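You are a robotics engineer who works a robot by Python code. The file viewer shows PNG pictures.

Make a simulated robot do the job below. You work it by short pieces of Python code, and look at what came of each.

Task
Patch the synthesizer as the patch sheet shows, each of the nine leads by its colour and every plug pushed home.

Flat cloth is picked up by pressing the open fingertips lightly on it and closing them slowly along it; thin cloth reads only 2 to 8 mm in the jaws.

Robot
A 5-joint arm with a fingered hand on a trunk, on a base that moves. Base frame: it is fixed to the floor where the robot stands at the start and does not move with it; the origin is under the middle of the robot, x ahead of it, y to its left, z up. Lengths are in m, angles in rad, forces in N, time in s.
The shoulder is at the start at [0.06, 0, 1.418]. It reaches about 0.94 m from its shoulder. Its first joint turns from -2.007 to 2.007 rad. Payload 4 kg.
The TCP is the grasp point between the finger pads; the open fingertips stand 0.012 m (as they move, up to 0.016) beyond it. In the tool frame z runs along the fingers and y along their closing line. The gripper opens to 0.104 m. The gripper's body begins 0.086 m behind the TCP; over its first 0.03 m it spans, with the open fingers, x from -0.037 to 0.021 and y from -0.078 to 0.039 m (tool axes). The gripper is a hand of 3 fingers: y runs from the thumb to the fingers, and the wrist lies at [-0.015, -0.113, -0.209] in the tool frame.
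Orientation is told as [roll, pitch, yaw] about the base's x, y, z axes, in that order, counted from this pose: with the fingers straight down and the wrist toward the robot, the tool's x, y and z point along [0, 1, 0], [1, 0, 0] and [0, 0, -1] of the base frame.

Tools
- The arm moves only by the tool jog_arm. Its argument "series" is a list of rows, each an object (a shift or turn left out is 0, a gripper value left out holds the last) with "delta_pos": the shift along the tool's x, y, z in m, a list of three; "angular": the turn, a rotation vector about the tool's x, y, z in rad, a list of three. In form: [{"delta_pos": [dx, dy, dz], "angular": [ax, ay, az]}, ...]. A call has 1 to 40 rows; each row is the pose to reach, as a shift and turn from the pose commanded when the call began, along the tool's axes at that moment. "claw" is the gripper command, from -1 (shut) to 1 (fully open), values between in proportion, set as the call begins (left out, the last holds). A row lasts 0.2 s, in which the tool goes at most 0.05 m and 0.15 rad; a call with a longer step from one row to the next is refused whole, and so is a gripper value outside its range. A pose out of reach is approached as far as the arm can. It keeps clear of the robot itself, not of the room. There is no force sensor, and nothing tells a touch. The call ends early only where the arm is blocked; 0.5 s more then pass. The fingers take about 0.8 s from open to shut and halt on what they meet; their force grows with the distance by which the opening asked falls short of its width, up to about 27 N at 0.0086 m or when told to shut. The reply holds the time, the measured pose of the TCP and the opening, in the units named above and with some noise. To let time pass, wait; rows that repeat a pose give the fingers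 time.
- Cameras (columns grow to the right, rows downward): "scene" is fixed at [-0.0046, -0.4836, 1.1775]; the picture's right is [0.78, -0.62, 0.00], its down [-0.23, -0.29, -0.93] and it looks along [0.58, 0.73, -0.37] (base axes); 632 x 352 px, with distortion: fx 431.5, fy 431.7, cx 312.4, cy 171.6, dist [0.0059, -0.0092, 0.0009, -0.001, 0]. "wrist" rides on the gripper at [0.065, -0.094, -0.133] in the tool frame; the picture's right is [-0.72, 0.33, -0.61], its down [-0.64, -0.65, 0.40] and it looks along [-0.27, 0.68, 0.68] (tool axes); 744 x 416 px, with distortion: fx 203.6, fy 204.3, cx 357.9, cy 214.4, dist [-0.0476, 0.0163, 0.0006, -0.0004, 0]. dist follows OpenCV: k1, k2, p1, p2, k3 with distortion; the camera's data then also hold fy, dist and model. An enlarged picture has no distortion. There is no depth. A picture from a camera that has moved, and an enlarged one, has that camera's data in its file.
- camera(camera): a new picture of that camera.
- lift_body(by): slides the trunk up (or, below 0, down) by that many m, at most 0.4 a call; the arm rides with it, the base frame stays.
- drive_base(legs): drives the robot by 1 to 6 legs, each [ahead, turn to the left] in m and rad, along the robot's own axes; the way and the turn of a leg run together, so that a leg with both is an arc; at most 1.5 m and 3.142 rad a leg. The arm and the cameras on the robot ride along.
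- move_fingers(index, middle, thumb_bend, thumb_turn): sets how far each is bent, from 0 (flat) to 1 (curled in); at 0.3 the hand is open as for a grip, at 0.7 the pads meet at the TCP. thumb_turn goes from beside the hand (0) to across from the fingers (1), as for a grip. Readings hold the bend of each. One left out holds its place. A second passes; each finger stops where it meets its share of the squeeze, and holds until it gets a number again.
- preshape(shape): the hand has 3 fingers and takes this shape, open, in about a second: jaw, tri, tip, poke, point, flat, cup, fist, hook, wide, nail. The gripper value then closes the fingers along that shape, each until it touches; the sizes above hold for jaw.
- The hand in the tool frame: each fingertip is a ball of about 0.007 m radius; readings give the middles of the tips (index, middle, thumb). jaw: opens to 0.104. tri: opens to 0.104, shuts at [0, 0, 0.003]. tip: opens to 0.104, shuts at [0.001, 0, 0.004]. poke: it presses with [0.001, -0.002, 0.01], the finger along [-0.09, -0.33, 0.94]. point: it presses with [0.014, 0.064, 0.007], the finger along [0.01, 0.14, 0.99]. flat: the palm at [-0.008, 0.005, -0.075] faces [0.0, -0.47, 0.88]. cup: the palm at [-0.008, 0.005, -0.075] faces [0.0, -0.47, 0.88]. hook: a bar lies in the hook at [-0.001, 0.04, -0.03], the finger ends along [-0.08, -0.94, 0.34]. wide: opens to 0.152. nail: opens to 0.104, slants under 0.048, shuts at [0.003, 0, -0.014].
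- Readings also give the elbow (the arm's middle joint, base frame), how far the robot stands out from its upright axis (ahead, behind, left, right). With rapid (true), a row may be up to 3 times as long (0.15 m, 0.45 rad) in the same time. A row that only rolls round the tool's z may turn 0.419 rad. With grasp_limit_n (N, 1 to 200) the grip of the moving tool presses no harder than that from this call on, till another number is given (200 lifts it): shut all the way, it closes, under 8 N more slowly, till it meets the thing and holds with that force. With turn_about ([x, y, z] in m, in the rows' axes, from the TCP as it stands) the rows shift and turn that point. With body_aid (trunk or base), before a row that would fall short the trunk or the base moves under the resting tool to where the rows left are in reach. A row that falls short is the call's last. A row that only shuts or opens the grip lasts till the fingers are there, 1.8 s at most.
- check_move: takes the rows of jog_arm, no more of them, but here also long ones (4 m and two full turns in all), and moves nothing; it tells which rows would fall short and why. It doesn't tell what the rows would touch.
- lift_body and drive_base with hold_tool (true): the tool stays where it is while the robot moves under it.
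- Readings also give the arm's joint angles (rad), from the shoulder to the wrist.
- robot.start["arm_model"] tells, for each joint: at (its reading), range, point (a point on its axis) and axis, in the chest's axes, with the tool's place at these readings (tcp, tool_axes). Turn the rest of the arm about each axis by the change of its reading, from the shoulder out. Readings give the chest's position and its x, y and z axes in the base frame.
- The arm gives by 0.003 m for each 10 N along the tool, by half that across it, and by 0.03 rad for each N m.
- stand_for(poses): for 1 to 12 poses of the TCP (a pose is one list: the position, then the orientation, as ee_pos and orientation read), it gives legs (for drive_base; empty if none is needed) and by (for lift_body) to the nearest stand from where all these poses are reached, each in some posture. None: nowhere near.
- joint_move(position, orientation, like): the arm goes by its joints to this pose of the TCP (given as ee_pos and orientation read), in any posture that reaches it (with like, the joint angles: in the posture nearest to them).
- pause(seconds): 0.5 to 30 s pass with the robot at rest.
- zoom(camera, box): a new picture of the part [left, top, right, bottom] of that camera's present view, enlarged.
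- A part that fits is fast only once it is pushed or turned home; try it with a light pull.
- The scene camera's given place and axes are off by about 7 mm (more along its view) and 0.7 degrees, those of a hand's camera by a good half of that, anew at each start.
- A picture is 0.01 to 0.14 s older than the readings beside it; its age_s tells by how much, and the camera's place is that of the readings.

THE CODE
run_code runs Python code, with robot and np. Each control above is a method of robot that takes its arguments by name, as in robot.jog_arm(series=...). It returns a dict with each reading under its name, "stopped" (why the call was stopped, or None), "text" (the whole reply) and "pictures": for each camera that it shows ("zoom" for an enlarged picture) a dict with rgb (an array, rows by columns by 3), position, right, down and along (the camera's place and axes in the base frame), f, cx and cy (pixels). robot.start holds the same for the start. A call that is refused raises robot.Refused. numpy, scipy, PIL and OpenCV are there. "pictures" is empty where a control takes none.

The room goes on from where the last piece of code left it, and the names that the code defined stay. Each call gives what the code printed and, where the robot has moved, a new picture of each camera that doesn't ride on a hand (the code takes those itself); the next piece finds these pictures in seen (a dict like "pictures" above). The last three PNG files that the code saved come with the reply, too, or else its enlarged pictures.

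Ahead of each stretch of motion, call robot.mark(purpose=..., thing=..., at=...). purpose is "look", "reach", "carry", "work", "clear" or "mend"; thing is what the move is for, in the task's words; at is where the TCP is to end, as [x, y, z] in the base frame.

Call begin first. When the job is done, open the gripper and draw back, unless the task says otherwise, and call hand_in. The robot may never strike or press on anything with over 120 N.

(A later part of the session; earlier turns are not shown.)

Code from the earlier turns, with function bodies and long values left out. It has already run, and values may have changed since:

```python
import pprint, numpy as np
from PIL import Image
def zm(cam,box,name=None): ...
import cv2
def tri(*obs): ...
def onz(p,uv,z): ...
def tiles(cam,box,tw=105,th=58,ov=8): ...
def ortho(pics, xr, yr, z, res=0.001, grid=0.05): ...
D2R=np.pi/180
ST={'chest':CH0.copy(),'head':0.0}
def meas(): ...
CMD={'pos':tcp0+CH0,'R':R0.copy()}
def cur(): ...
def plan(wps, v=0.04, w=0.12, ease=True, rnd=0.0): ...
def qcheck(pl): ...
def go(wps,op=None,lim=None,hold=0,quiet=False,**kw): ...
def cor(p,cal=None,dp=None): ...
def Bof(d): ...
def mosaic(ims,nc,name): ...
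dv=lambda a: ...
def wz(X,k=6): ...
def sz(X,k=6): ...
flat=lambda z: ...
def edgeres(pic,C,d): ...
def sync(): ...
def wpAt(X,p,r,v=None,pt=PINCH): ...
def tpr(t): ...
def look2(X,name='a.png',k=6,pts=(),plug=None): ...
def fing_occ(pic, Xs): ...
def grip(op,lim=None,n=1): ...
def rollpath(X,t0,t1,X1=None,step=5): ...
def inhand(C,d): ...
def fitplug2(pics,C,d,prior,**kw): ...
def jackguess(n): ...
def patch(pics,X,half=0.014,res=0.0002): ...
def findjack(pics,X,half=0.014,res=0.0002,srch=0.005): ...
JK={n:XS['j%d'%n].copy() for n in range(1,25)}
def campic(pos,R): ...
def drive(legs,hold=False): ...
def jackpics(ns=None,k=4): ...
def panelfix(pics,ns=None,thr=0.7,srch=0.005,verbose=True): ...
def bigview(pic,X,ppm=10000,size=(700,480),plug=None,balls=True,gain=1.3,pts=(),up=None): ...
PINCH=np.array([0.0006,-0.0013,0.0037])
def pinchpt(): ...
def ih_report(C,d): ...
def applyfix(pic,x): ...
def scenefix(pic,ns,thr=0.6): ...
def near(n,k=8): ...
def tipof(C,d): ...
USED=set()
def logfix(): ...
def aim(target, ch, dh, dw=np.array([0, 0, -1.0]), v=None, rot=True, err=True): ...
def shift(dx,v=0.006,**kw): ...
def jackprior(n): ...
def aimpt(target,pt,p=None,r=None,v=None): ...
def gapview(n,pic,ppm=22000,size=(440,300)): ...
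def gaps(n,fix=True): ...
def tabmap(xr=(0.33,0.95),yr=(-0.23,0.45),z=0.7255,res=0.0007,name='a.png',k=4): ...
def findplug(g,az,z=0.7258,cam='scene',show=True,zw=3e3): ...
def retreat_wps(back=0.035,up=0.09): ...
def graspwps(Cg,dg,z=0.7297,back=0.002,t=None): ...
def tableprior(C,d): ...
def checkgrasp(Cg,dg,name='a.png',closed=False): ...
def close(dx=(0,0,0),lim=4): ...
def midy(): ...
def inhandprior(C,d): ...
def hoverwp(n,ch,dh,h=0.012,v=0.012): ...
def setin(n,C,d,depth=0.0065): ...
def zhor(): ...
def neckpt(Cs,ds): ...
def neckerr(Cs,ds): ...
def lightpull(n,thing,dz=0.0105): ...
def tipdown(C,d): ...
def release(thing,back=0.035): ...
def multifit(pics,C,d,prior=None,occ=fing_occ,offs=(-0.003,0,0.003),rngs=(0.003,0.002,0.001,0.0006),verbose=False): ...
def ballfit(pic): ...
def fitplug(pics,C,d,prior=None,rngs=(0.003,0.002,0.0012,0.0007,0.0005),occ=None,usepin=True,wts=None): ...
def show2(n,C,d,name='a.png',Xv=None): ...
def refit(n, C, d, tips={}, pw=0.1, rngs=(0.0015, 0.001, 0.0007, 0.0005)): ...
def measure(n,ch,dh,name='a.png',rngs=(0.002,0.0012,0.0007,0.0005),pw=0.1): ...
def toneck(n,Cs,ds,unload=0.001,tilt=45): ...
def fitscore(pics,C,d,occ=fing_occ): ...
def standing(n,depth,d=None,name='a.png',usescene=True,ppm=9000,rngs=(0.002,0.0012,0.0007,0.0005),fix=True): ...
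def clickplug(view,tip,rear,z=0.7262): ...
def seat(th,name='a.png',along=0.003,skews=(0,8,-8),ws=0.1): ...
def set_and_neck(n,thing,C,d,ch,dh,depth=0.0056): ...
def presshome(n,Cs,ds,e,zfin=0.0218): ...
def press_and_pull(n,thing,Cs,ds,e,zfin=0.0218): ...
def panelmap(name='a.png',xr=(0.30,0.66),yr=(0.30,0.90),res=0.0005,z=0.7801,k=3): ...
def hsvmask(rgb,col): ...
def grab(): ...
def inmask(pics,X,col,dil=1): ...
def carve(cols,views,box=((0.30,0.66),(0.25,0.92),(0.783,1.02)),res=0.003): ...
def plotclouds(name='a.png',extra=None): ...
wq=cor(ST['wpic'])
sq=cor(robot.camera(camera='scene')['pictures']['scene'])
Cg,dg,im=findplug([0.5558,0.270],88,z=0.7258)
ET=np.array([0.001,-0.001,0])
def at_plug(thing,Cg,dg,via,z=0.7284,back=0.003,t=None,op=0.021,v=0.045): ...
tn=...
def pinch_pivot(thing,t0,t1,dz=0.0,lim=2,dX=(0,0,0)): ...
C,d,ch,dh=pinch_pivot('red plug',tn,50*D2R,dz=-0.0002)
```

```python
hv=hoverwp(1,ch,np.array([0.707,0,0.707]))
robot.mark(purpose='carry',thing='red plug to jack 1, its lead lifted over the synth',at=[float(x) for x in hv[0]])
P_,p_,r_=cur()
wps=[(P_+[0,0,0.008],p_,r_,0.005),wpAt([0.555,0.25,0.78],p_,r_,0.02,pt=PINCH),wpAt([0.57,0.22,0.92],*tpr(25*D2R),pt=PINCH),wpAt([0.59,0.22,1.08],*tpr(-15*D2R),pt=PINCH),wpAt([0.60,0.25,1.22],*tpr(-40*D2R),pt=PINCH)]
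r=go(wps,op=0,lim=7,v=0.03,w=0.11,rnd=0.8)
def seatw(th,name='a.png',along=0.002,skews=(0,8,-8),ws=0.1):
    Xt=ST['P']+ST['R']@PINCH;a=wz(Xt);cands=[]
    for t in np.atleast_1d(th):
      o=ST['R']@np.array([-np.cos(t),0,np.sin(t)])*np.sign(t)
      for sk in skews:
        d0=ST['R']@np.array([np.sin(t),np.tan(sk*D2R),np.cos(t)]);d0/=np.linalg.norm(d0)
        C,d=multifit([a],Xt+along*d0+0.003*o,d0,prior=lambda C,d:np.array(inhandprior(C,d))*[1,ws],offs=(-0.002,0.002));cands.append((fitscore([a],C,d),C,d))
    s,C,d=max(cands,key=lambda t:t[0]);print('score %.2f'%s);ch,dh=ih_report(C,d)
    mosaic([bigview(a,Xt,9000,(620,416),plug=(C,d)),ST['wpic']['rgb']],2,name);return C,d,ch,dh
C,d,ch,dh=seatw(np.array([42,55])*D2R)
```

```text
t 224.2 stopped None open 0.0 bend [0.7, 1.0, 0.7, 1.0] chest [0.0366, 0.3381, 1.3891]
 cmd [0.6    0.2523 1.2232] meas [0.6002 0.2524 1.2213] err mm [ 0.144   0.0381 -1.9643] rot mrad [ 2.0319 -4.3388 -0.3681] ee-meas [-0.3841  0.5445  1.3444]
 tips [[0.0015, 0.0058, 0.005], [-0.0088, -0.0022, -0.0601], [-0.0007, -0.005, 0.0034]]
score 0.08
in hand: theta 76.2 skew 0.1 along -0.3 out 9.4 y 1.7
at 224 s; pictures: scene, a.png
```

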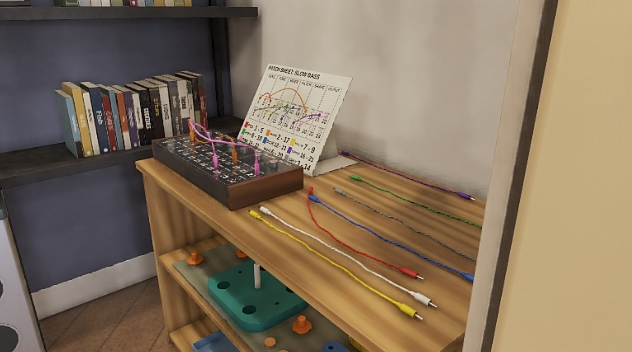

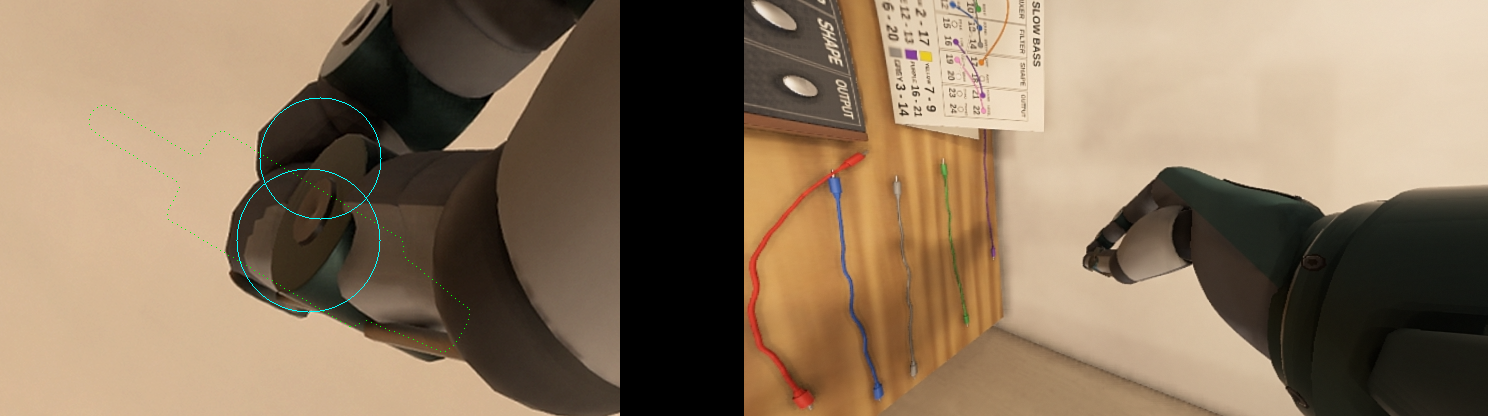

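```python
T=tabmap(yr=(-0.2,0.45),xr=(0.38,0.85),name='a.png')
Image.fromarray(ortho([cor(p) for p in tiles('wrist',[0,100,300,416],tw=186,th=104)],(0.45,0.8),(0.1,0.45),0.7258,0.0005)).save('b.png')
```

```text
at 224 s; pictures: a.png, b.png
```

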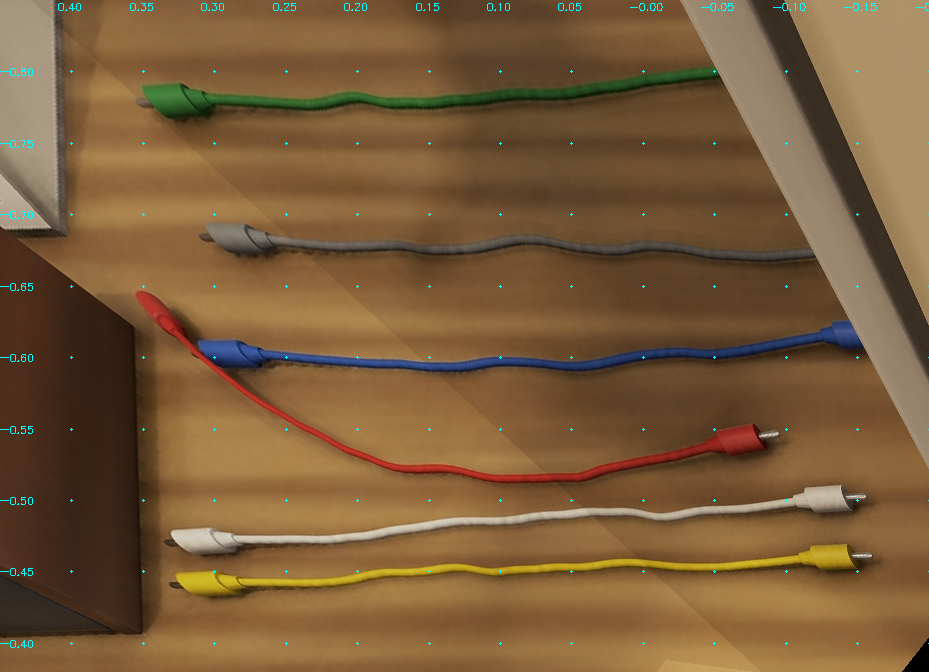

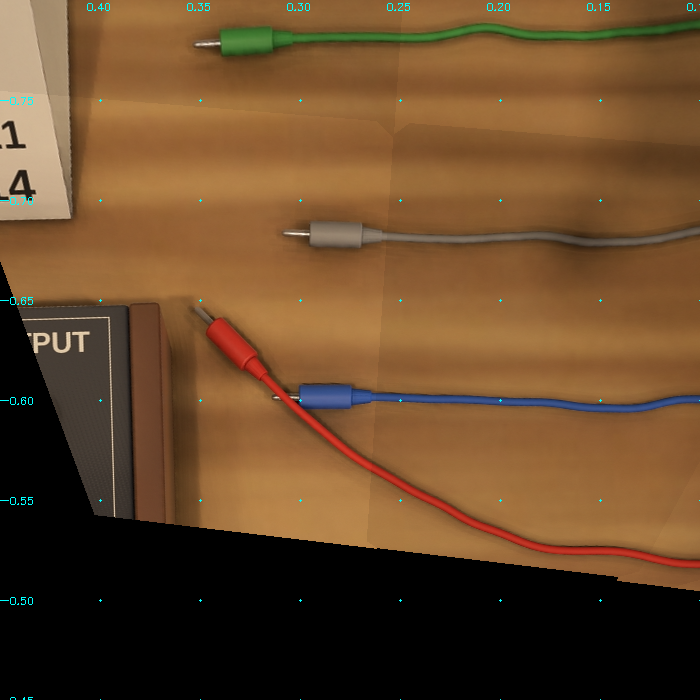

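```python
g=np.array([0.628,0.333,0.7265]);a=wz(g);b=sz(g)
C,d=multifit([a,b],g,dv(47)+[0,0,-0.08],verbose=True,rngs=(0.004,0.003,0.002,0.001,0.0007))
Cw,dw=multifit([a],g,dv(47)+[0,0,-0.08],prior=lambda C,d:[(C[2]-0.7268)*3e3,(d[2]+0.08)*30],verbose=True,rngs=(0.004,0.003,0.002,0.001,0.0007))
Cs_,ds_=multifit([b],C,d,prior=lambda C,d:[(C[2]-0.7268)*3e3,(d[2]+0.08)*30],verbose=True,rngs=(0.003,0.002,0.001,0.0007))
mosaic([bigview(a,C,6000,(420,300),plug=(Cw,dw),balls=False),bigview(b,C,6000,(420,300),plug=(Cs_,ds_),balls=False)],2,'b.png')
```

```text
0.777 [0.6279 0.3344 0.7269] 43.43776885703372 -6.610450736659839
0.778 [0.6279 0.3344 0.7269] 43.43796167304266 -6.611291894750026
0.777 [0.6279 0.3344 0.7269] 43.43790988236928 -6.610692947988729
0.752 [0.6281 0.3344 0.7264] 43.6574351872049 -5.457165191745207
0.751 [0.6281 0.3344 0.7264] 43.65996199585648 -5.443879778303424
0.751 [0.6281 0.3344 0.7264] 43.65895692761938 -5.449139774862305
0.934 [0.6283 0.3349 0.7267] 43.99267513607044 -6.9563187805372895
0.933 [0.6283 0.3349 0.7267] 44.005853750546194 -6.956384838665566
0.934 [0.6283 0.3349 0.7267] 43.99271718312873 -6.956138747383074
at 224 s; pictures: b.png
```

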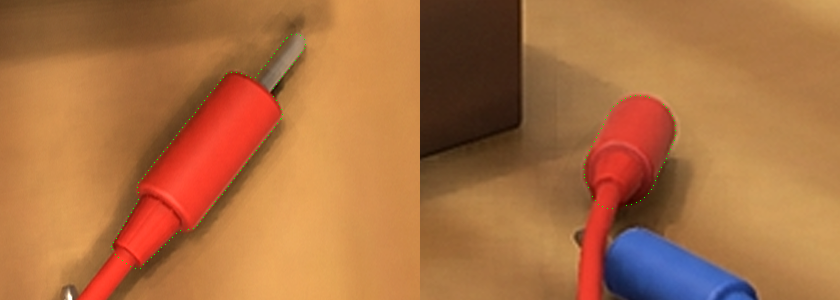

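```python
import inspect
T=tabmap(xr=(0.33,0.95),yr=(-0.23,0.90),res=0.0009,name='a.png')
r=robot.camera(camera='scene');Image.fromarray(r['pictures']['scene']['rgb']).resize((1264,704),Image.LANCZOS).save('b.png')
r=robot.camera(camera='wrist');Image.fromarray(r['pictures']['wrist']['rgb']).resize((1488,832),Image.LANCZOS).save('c.png')
print({k:np.round(v,4).tolist() for k,v in JK.items()})
```

```text
{1: [0.4987, 0.8051, 0.7801], 2: [0.4997, 0.7695, 0.7801], 3: [0.4428, 0.8034, 0.7801], 4: [0.4438, 0.7675, 0.7801], 5: [0.5007, 0.7313, 0.7801], 6: [0.5017, 0.6954, 0.7801], 7: [0.4449, 0.7297, 0.7801], 8: [0.446, 0.6939, 0.7801], 9: [0.5028, 0.6577, 0.7801], 10: [0.5037, 0.6217, 0.7801], 11: [0.4471, 0.6562, 0.7801], 12: [0.4481, 0.6205, 0.7801], 13: [0.5048, 0.5839, 0.7801], 14: [0.5059, 0.5483, 0.7801], 15: [0.4492, 0.5826, 0.7801], 16: [0.4502, 0.5469, 0.7801], 17: [0.507, 0.5106, 0.7801], 18: [0.508, 0.4747, 0.7801], 19: [0.4513, 0.5091, 0.7801], 20: [0.4523, 0.4732, 0.7801], 21: [0.5091, 0.437, 0.7801], 22: [0.5102, 0.4014, 0.7801], 23: [0.4534, 0.4355, 0.7801], 24: [0.4544, 0.3998, 0.7801]}
at 224 s; pictures: a.png, b.png, c.png
```

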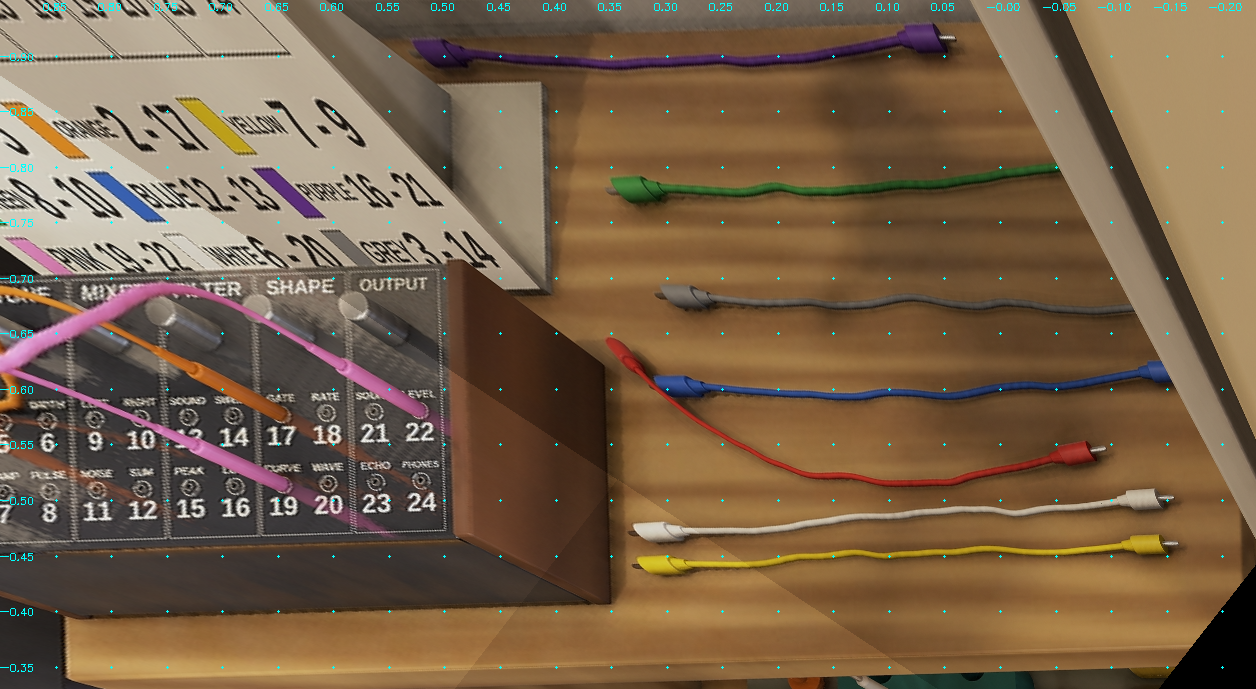

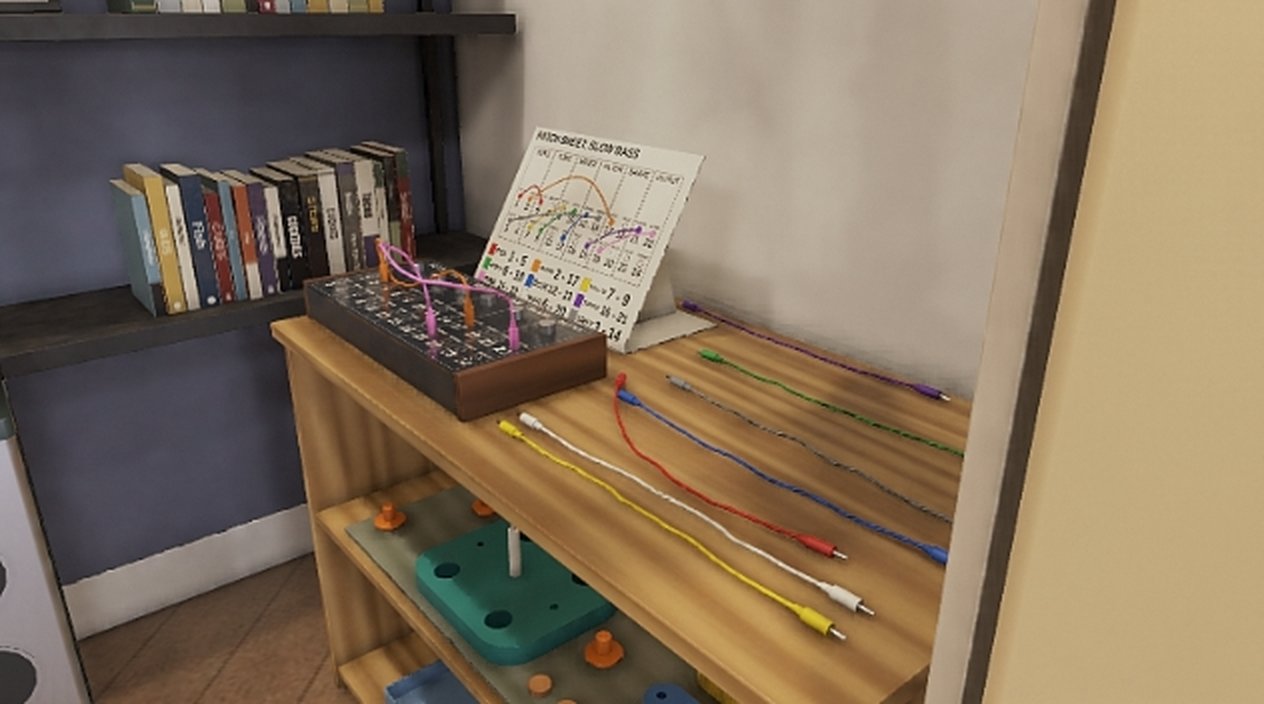

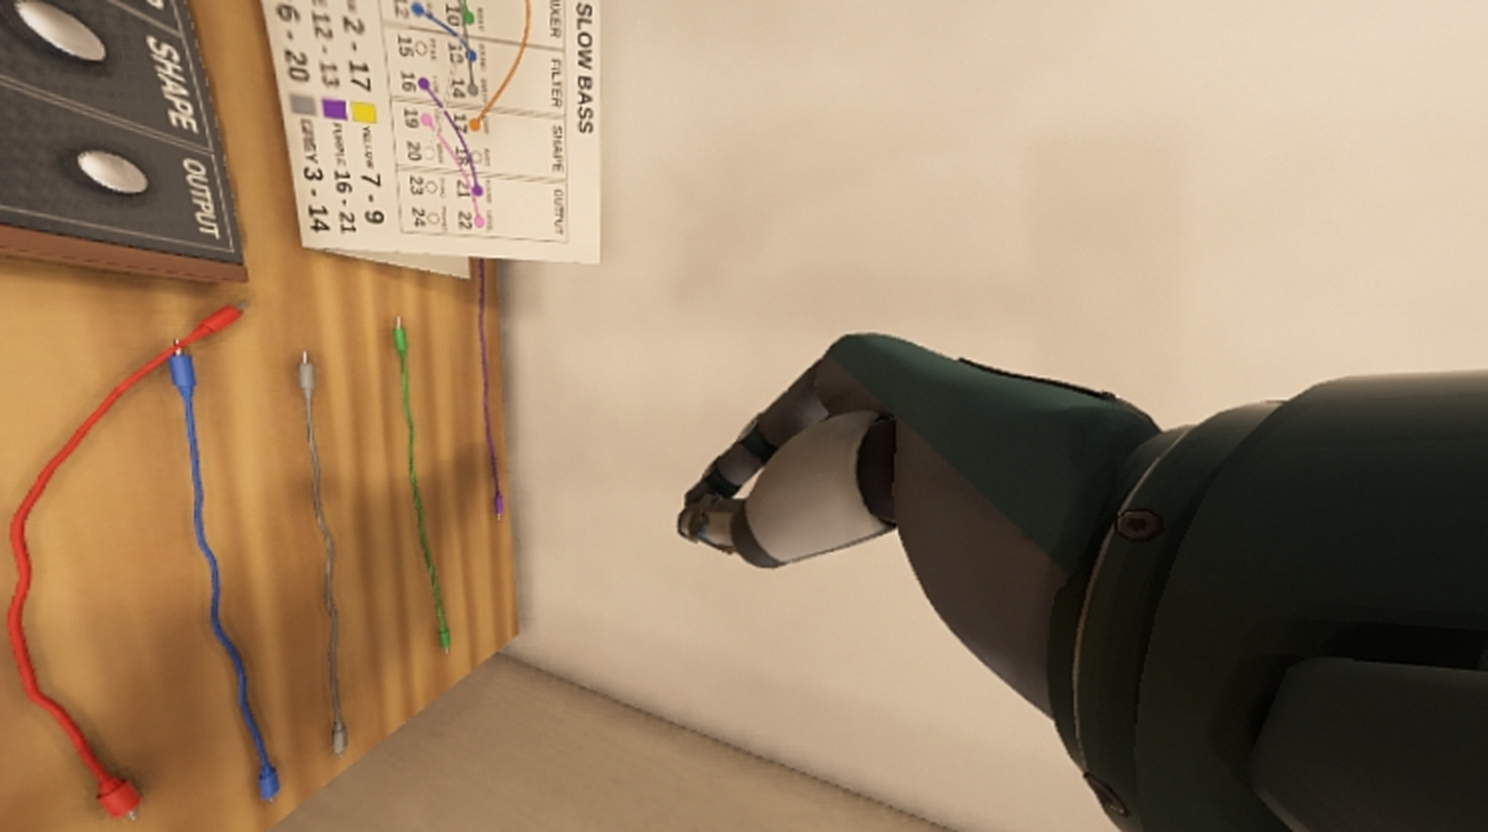

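```python
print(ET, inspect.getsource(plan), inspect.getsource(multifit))
P,R=meas();ST['P'],ST['R']=P,R
C1,d1,im1=findplug([0.628,0.3345],44*D2R if False else 44,z=0.7265)
C2,d2,im2=findplug([0.628,0.3345],44,z=0.7265,cam='wrist')
mosaic([im1,im2],2,'a.png')
```

```text
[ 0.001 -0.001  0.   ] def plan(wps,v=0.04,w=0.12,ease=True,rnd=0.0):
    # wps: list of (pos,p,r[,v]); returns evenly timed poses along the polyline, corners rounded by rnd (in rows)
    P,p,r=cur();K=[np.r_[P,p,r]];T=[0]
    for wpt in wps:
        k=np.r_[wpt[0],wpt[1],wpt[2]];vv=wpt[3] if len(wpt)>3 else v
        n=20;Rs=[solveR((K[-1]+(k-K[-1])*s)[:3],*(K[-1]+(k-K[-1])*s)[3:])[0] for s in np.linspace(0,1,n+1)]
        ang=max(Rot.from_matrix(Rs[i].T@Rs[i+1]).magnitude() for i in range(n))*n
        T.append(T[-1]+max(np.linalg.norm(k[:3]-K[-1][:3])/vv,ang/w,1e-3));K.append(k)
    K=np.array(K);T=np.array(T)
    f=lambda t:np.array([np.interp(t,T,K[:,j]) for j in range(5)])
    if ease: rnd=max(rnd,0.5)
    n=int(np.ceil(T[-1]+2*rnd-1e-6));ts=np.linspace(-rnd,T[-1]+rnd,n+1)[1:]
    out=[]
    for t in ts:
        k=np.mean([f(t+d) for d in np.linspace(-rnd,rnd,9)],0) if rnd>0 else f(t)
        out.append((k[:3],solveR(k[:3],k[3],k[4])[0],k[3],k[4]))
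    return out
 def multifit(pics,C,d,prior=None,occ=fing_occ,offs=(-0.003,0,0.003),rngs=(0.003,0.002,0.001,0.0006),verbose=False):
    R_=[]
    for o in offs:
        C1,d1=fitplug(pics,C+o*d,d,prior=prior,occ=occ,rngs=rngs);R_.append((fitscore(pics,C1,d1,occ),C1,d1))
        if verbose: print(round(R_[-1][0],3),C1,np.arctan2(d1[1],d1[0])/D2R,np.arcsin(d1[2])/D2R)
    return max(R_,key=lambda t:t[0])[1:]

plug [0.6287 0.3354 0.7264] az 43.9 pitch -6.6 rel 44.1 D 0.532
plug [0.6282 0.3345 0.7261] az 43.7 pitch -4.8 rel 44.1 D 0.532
at 224 s; pictures: a.png
```

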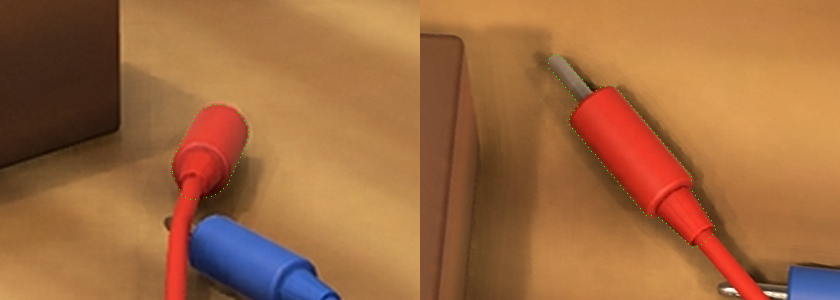

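```python
Cg=np.array([0.6284,0.3348,0.7266]);dg=dv(43.8)
Xg,tn,wps=graspwps(Cg-ET,dg,z=0.7288,back=0.003);print(tn/D2R,[w[0] for w in wps])
X0=CMD['pos']+CMD['R']@PINCH;X1=np.array([0.612,0.315,0.86])
via=[wpAt(X0+(X1-X0)*s,*tpr(-40*D2R+(tn+40*D2R)*s)) for s in np.linspace(0,1,9)[1:]]
pl=plan(via+wps,v=0.045,w=0.13,rnd=0.8);print(len(pl),qcheck(pl))
tn,C,d=at_plug('red lead, first plug',Cg,dg,via,z=0.7288,op=0.019)
```

```text
42.19316913073548 [array([0.6167, 0.3238, 0.7711]), array([0.624 , 0.3308, 0.7411]), array([0.624 , 0.3308, 0.7311])]
23 []
t 229.1 stopped None open 0.0198 bend [0.62, 0.93, 0.62, 1.0] chest [0.0362, 0.3381, 1.3892]
 cmd [0.624  0.3308 0.7311] meas [0.624  0.3315 0.732 ] err mm [-0.0523  0.7571  0.83  ] rot mrad [ 3.0824 -3.2072 -1.6101] ee-meas [-2.2505 -0.1217  0.7318]
 tips [[0.0002, 0.0171, 0.0044], [-0.0087, -0.0039, -0.0474], [-0.0005, -0.0167, 0.0031]]
in hand: theta 44.0 skew -1.2 along 2.2 out 2.8 y 2.3
score 0.89 chest tilt 0.0002 -0.0001 pinch [0.6252 0.3345 0.7296]
at 229 s; pictures: scene, a.png
```

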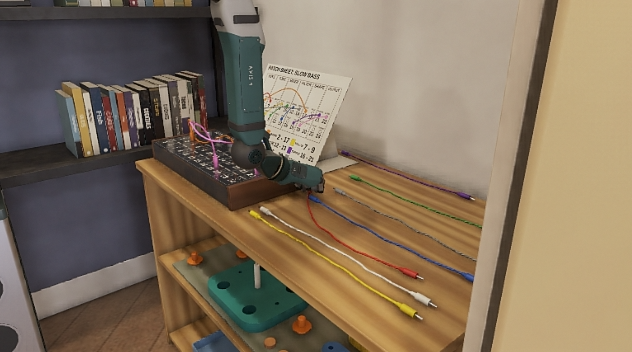

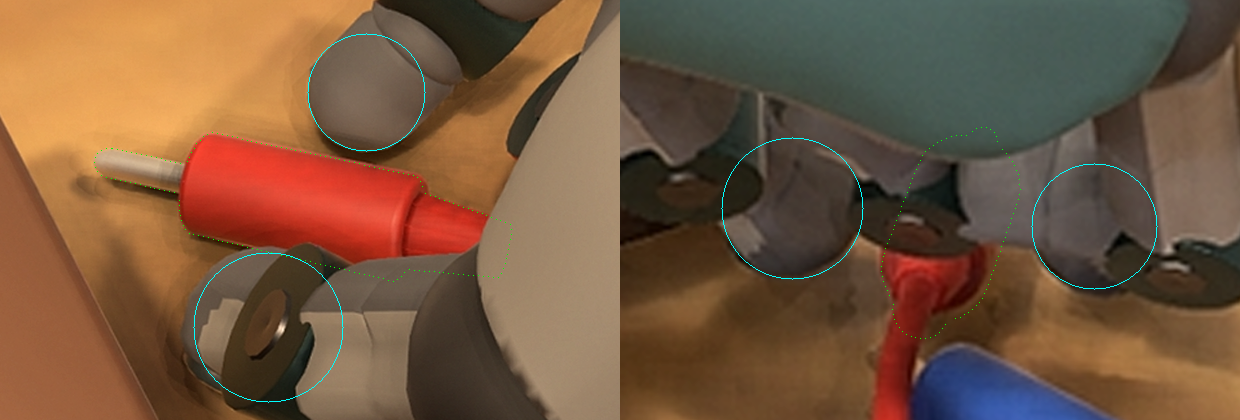

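```python
r=close(CMD['R'][:,1]*0.0012,lim=2)
print('chest tilt',r['chest axes'][0][2],r['chest axes'][1][2])
C,d,ch,dh=seat(44*D2R,along=0.002)
```

```text
t 230.2 stopped None open 0.0093 bend [0.67, 0.94, 0.65, 1.0] chest [0.0362, 0.3381, 1.3891]
 cmd [0.6248 0.3299 0.7311] meas [0.6264 0.3305 0.7322] err mm [1.6141 0.5863 1.0633] rot mrad [ 4.3345 -2.0048 -3.5486] ee-meas [-0.9425  0.12   -1.6015]
 tips [[0.0002, 0.0097, 0.0032], [-0.0089, -0.0042, -0.0497], [0.0016, -0.0136, 0.0025]]
chest tilt 0.0002 -0.0001
score 0.89
in hand: theta 42.3 skew 1.2 along 1.3 out 1.0 y -0.6
at 230 s; pictures: scene, a.png
```

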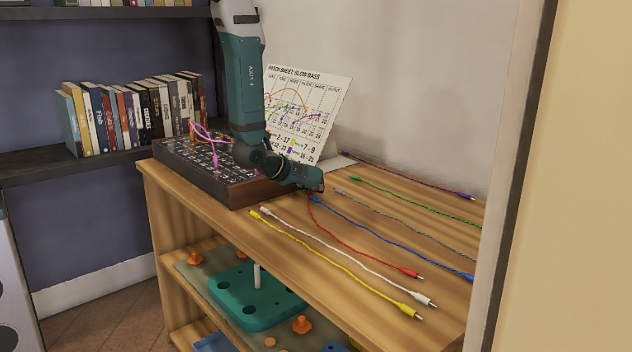

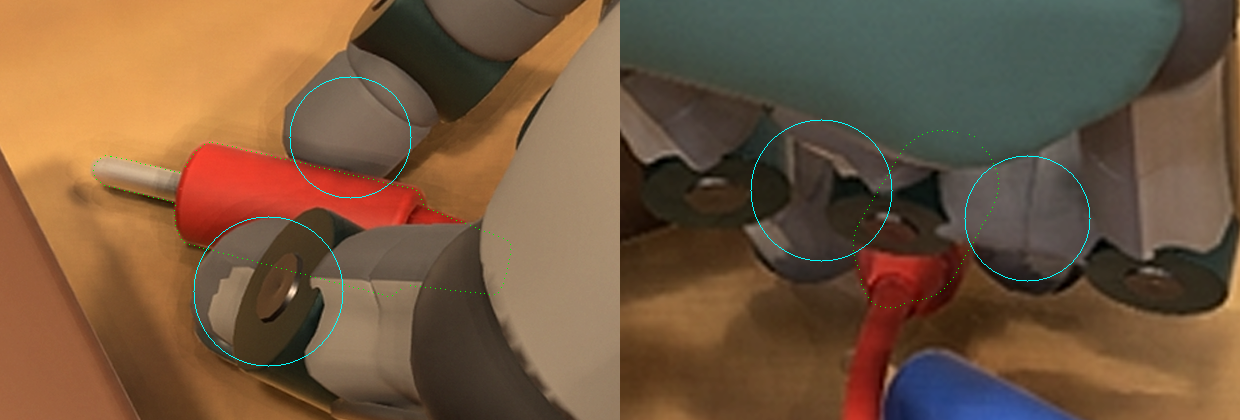

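```python
Xp=CMD['pos']+CMD['R']@PINCH
robot.mark(purpose='carry',thing='red lead, first plug to jack 5',at=[float(x) for x in hoverwp(5,ch,dh)[0]])
Xa=Xp+[-0.002,-0.004,0.028];Xb=np.array([0.585,0.315,0.865])
wps=[wpAt(Xp+[0,0,0.008],*tpr(tn),0.008),wpAt(Xa,*tpr(tn),0.02)]+rollpath(Xa,tn,-42*D2R,X1=Xb)
r=go(wps,op=0,lim=7,v=0.033,w=0.11,rnd=0.7)
C,d,ch,dh=seatw([42*D2R,55*D2R,30*D2R])
```

```text
t 235.7 stopped None open 0.0083 bend [0.67, 0.97, 0.65, 1.0] chest [0.0365, 0.3381, 1.3891]
 cmd [0.5846 0.3174 0.8682] meas [0.5838 0.3181 0.8679] err mm [-0.8118  0.7481 -0.2998] rot mrad [2.1451 2.6711 2.1716] ee-meas [ 1.1928 -2.1284  0.4487]
 tips [[0.0013, 0.0092, 0.0036], [-0.0079, -0.004, -0.0532], [0.0002, -0.0125, 0.0035]]
score 0.82
in hand: theta 60.2 skew 0.2 along 1.7 out 2.3 y -0.3
at 236 s; pictures: scene, a.png
```

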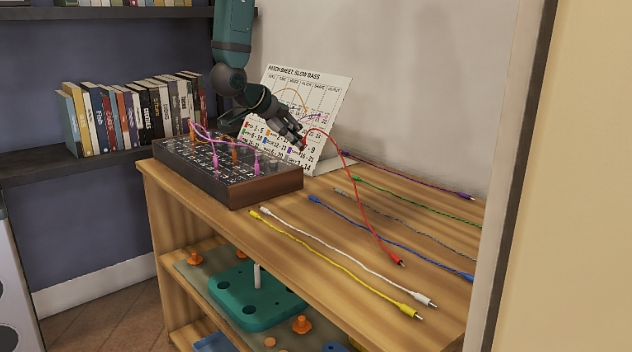

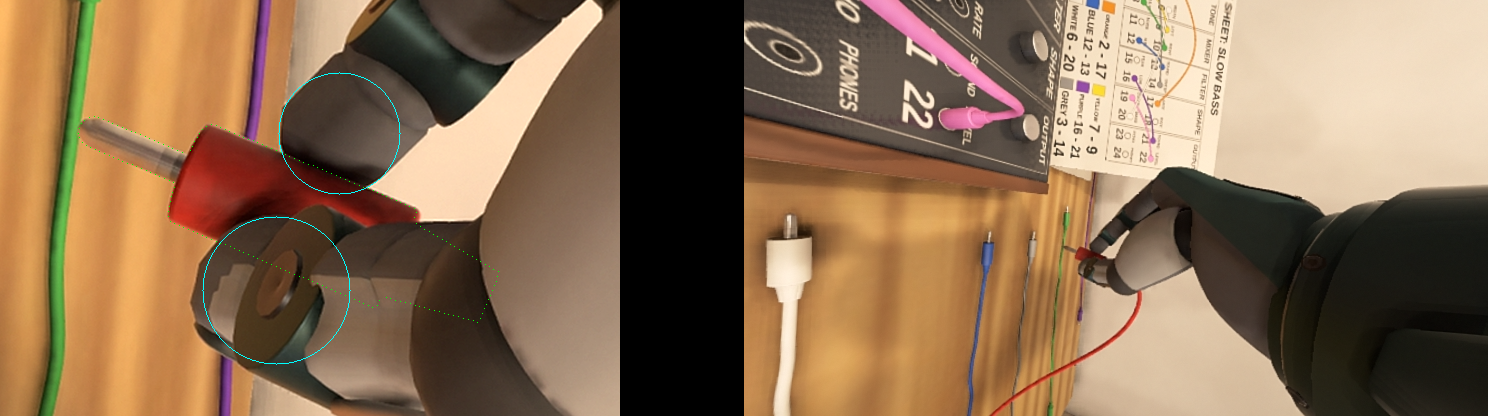

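```python
wps=[wpAt([0.58,0.375,0.88],*tpr(-33*D2R)),wpAt([0.572,0.55,0.885],*tpr(-34*D2R)),wpAt([0.535,0.675,0.885],*tpr(-42*D2R))]
r=go(wps,v=0.035,w=0.11,rnd=0.8)
C,d,ch,dh=seatw([45*D2R,60*D2R,72*D2R])
zm('scene',[150,100,360,217],'b.png')
```

```text
t 238.7 stopped None open 0.0 bend [0.7, 0.93, 0.7, 1.0] chest [0.0364, 0.3382, 1.3891]
 cmd [0.5325 0.6757 0.8878] meas [0.5334 0.6769 0.8869] err mm [ 0.8425  1.2408 -0.8829] rot mrad [-0.8769 -1.5932  2.2402] ee-meas [-1.4709 -1.5092 -2.1409]
 tips [[0.0013, 0.0044, 0.0037], [-0.0079, -0.0044, -0.0483], [0.0001, -0.0082, 0.0036]]
score 0.40
in hand: theta 91.7 skew -21.1 along 1.9 out -4.4 y -0.5
at 239 s; pictures: scene, a.png, b.png
```

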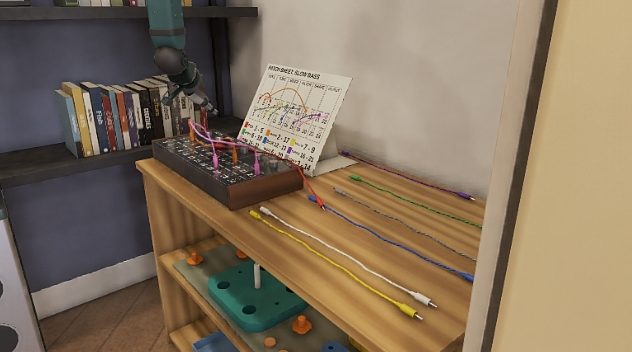

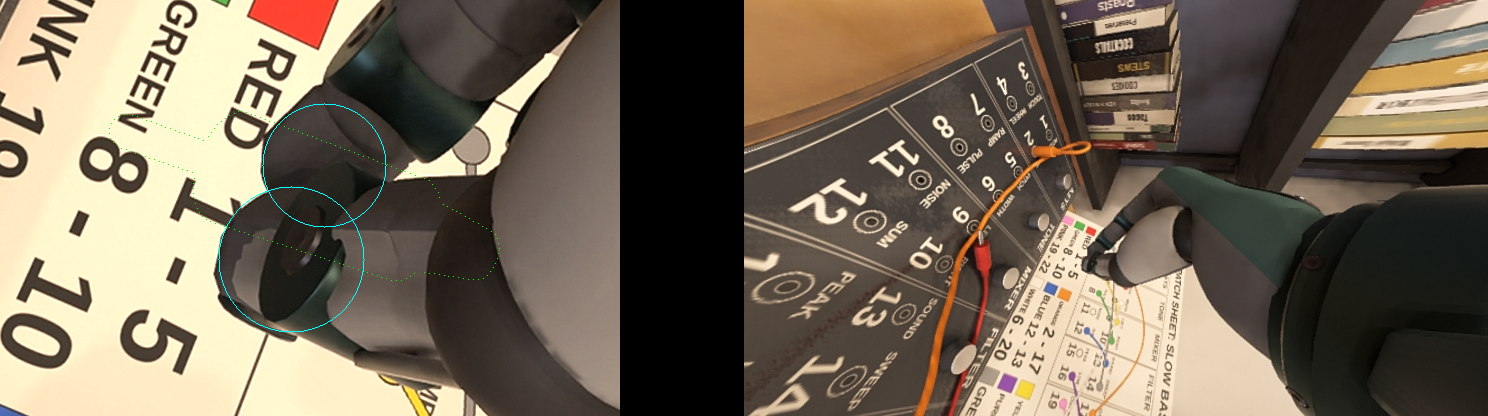

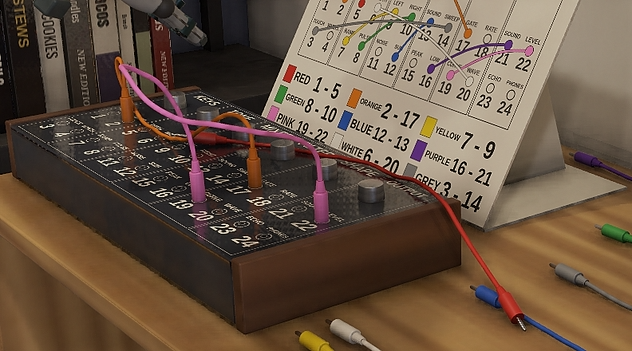

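```python
P,R=meas();ST['P'],ST['R']=P,R
ns=[m for m in (9,10,11,12,13,8,7,6,15) if m not in USED]
x,ob=panelfix(jackpics(ns,4),ns,thr=0.62);print(x)
a=applyfix(wz([0.54,0.62,0.786],3),x);b=sz([0.54,0.62,0.786])
Image.fromarray(a['rgb']).save('a.png');Image.fromarray(b['rgb']).resize((1264,704),Image.LANCZOS).save('b.png')
panelmap()
```

```text
panelfix [10, 11, 12, 13, 8, 7] mm/mrad [ 1.6482 -4.1952 -1.3586 -0.2126  1.4072 -1.6625] rms 0.06531480021116454
[ 0.0016 -0.0042 -0.0014 -0.0002  0.0014 -0.0017]
at 239 s; pictures: b.png, a.png
```

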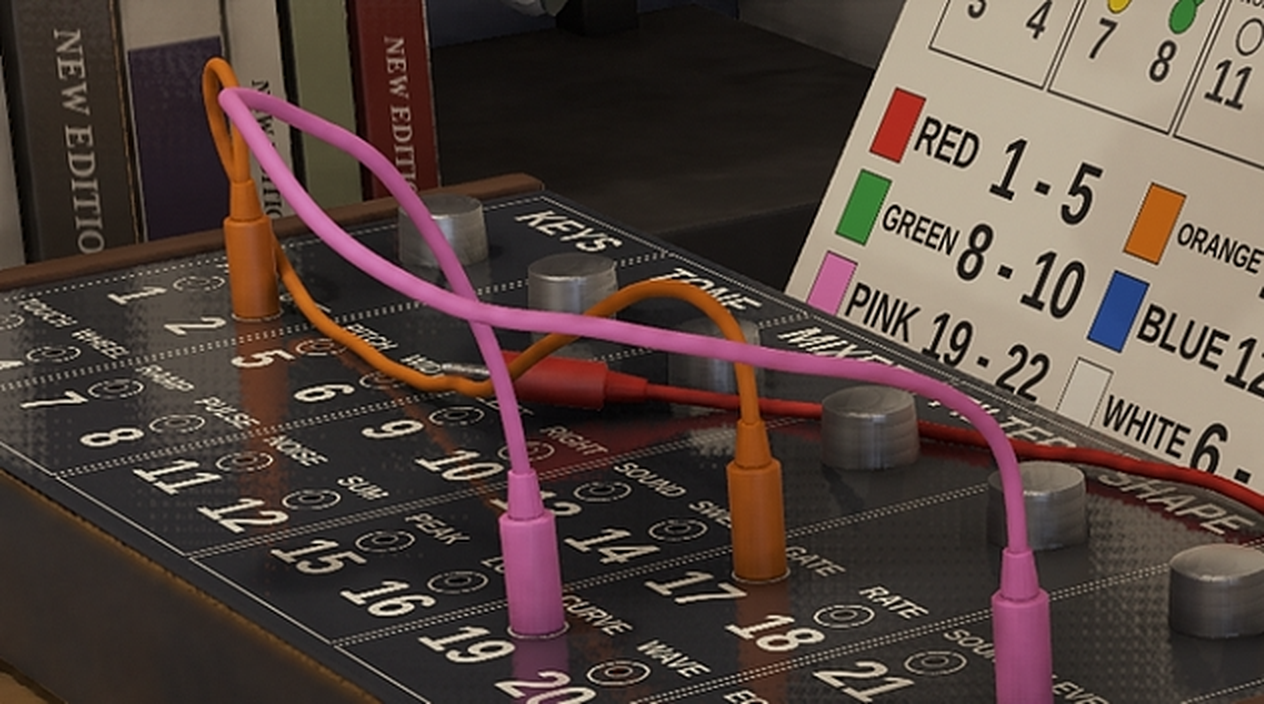

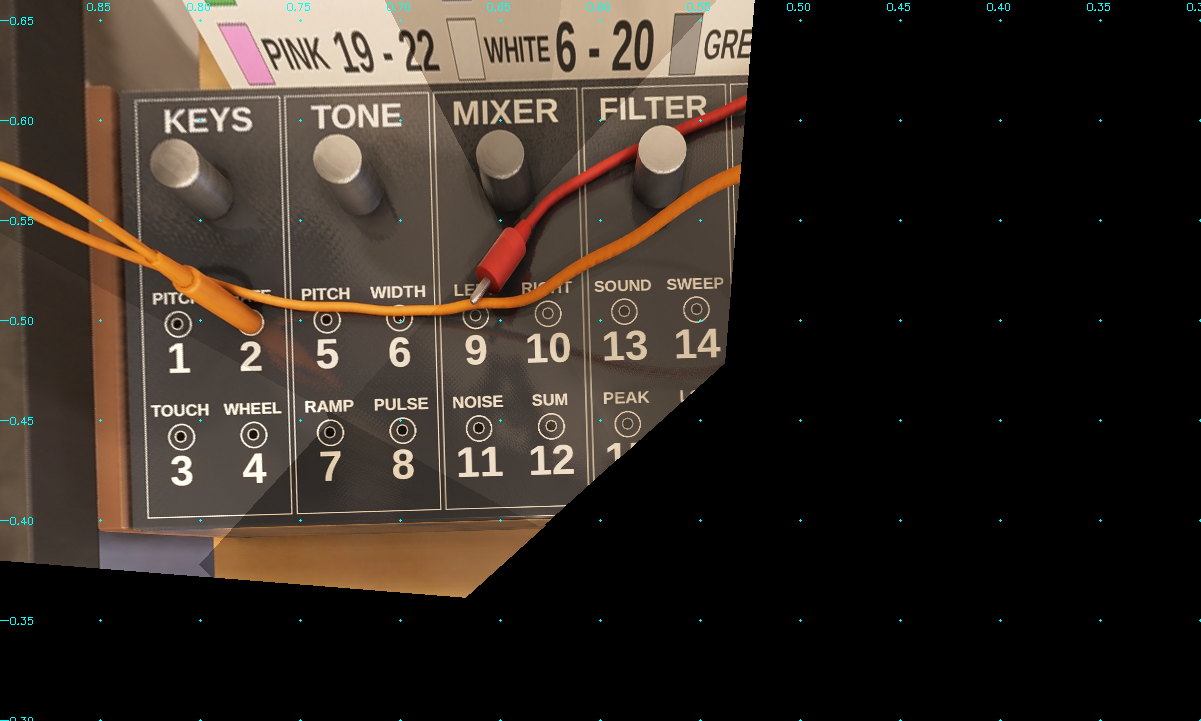

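```python
g=np.array([0.523,0.647,0.787])
a=applyfix(wz(g,5),x);b=sz(g)
C,d=multifit([a,b],g,dv(146),prior=lambda C,d:[(C[2]-0.7865)*3e2,d[2]*3],verbose=True)
print(C,d,np.arctan2(d[1],d[0])/D2R)
ims=[bigview(p,C,5000,(620,420),plug=(C,d),balls=False,up=[0,0,1]) for p in (a,b)]
c=sz([0.60,0.27,0.73],4);ims.append(cv2.resize(c['rgb'],(620,345)))
c=sz([0.60,0.42,0.79],4);ims.append(cv2.resize(c['rgb'],(620,345)))
mosaic(ims,2,'a.png')
Cr,dr=C,d
```

```text
0.856 [0.5217 0.6421 0.7895] 152.05259866072691 10.134510675642664
0.648 [0.521  0.6438 0.7882] 144.61110035661804 0.5865406366354877
0.653 [0.5198 0.6444 0.7884] 144.11683821111842 0.07976122192954142
[0.5217 0.6421 0.7895] [-0.8696  0.4613  0.176 ] 152.05259866072691
at 239 s; pictures: a.png
```

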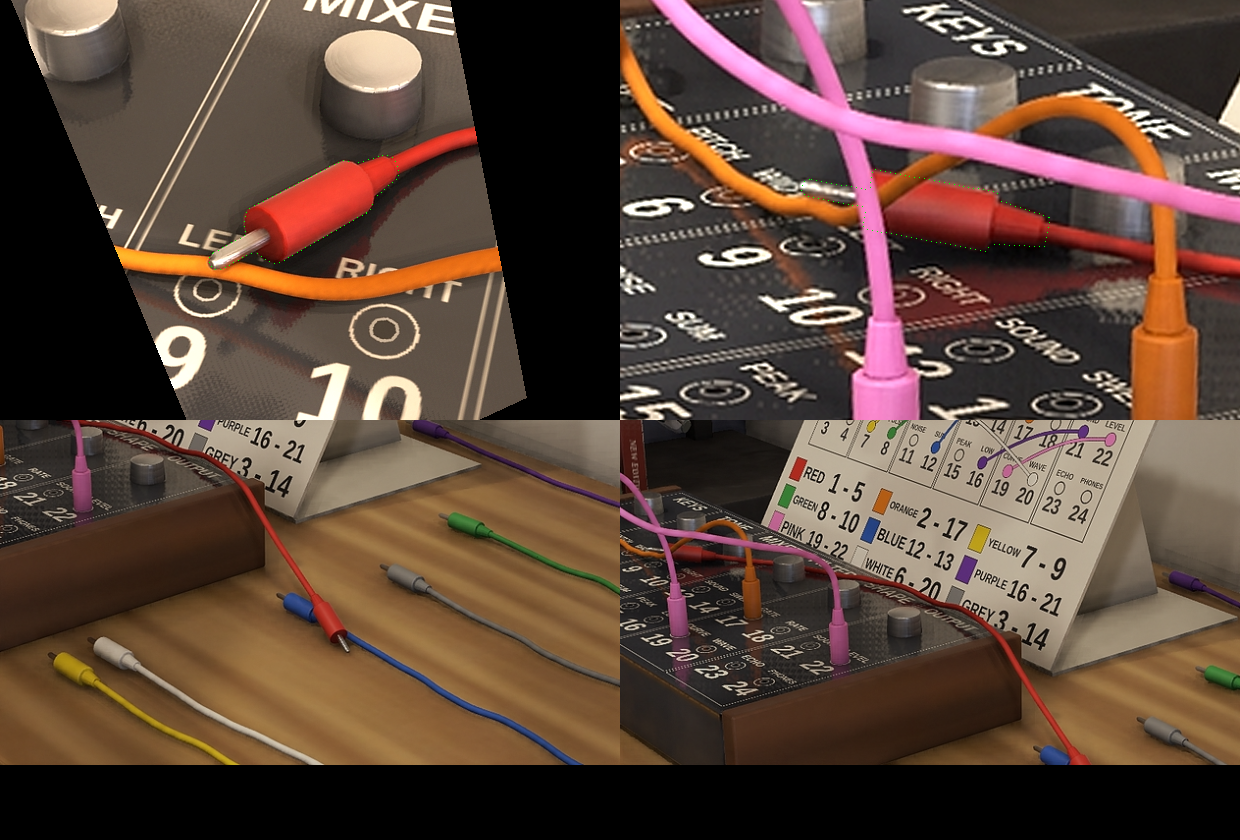

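```python
p=sz([0.595,0.25,0.73]);Image.fromarray(p['rgb']).resize((1264,704),Image.LANCZOS).save('a.png');print(p['rgb'].shape)
```

```text
(351, 632, 3)
at 239 s; pictures: a.png
```

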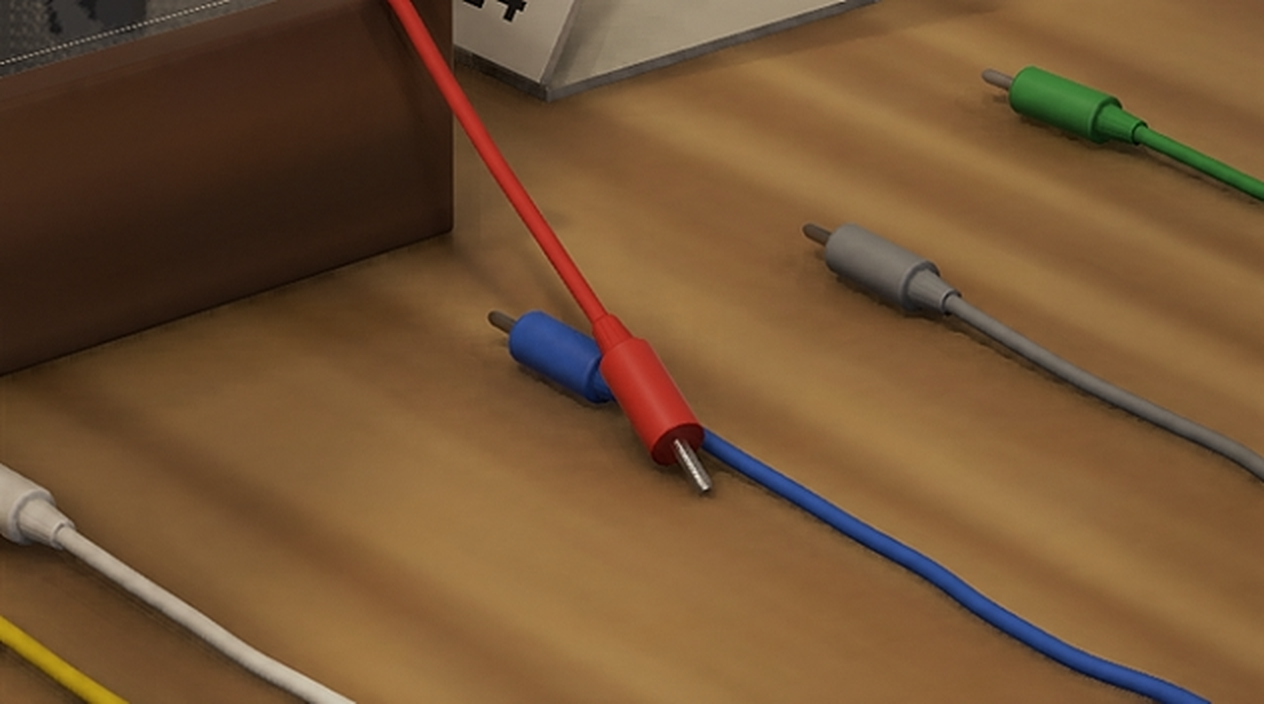

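```python
tip=onz(p,(706/2,489/2),0.7218);print(tip)
res=[]
for pit in (-10,-20,-30):
  for az in (-100,-110):
    d0=dv(az)*np.cos(pit*D2R)+np.array([0,0,np.sin(pit*D2R)])
    C,d=fitplug([p],tip-d0*0.0262,d0,prior=lambda C,d:[(tipof(C,d)[2]-0.7215)*3e3],rngs=(0.004,0.003,0.002,0.001,0.0007),occ=fing_occ)
    s=fitscore([p],C,d);res.append((s,C,d));print('%.2f'%s,C,np.arctan2(d[1],d[0])/D2R,np.arcsin(d[2])/D2R)
s,C,d=max(res,key=lambda t:t[0])
Cb,db,imb=findplug([0.600,0.288],91)
mosaic([bigview(p,C,7000,(620,420),plug=(C,d),balls=False,up=[0,0,1]),imb],2,'a.png');C2,d2=C,d
```

```text
[0.5884 0.2281 0.7218]
0.83 [0.5959 0.2547 0.7291] -103.87500477722263 -17.19534298126747
0.83 [0.5959 0.2547 0.729 ] -103.91844928451066 -17.158823463070018
0.83 [0.5959 0.2547 0.729 ] -103.88888060074375 -17.13642000558157
0.83 [0.5959 0.2547 0.729 ] -103.88112526364523 -17.165042219100897
0.83 [0.5959 0.2547 0.729 ] -103.90056459989113 -17.127639997916887
0.33 [0.5898 0.2451 0.7426] -89.94517796875847 -53.47331300644331
plug [0.6005 0.2888 0.7256] az 89.1 pitch -0.6 rel 94.6 D 0.506
at 239 s; pictures: a.png
```

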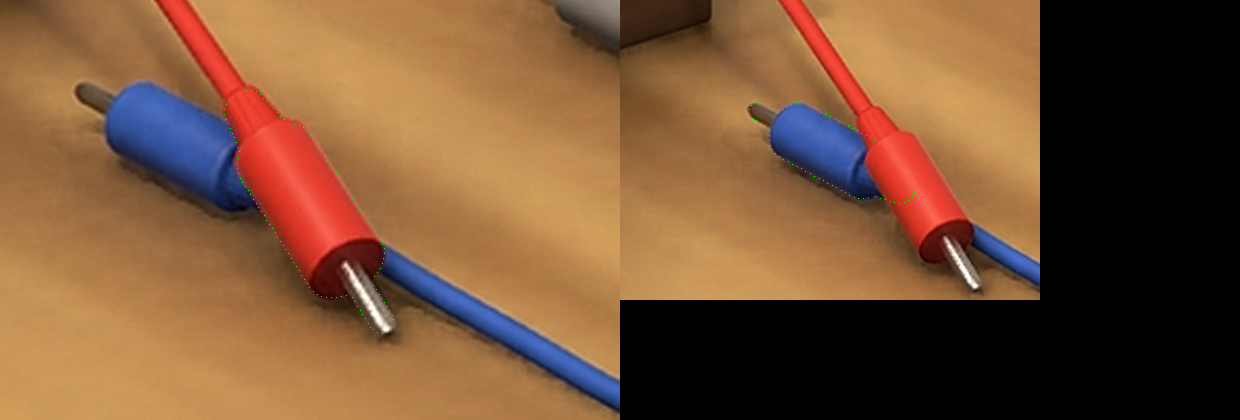

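```python
Xg,tn,wps=graspwps(C2-ET,dv(-104),z=0.731,back=0.002);print(tn/D2R,Xg)
robot.mark(purpose='mend',thing='red lead, taken again by its other plug',at=[float(v) for v in wps[-1][0]])
via=[wpAt([0.575,0.56,0.885],*tpr(-22*D2R)),wpAt([0.59,0.37,0.85],*tpr(-3*D2R)),wpAt([0.592,0.262,0.778],*tpr(tn))]
r=go(via,op=0.021,lim=4,v=0.045,w=0.13,rnd=0.8)
a=wz(C2);b=sz(C2)
C,d=multifit([a,b],C2,d2,prior=lambda C,d:[(tipof(C,d)[2]-0.7215)*3e2],verbose=True)
print(tipof(C,d))
mosaic([bigview(p_,C,7000,(620,420),plug=(C,d),balls=False) for p_ in (a,b)],2,'a.png');C2,d2=C,d
```

```text
2.1726710699288447 [0.5954 0.2577 0.731 ]
t 242.7 stopped None open 0.0217 bend [0.62, 0.93, 0.63, 1.0] chest [0.0365, 0.3381, 1.3891]
 cmd [0.5923 0.2618 0.7818] meas [0.5936 0.2632 0.7813] err mm [ 1.305   1.4159 -0.5209] rot mrad [ 1.8385  0.1841 -2.7825] ee-meas [-0.7618 -0.5017 -0.4762]
 tips [[0.0002, 0.0181, 0.0034], [-0.0085, -0.0039, -0.0467], [-0.0004, -0.0186, 0.0026]]
0.542 [0.5944 0.2527 0.7306] -103.6620611821073 -18.853537509318087
0.548 [0.5943 0.2527 0.7306] -103.63163647397978 -18.919917173150875
0.544 [0.5944 0.2527 0.7306] -103.68243884726216 -18.92611365329955
[0.5885 0.2286 0.7221]
at 243 s; pictures: scene, a.png
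```

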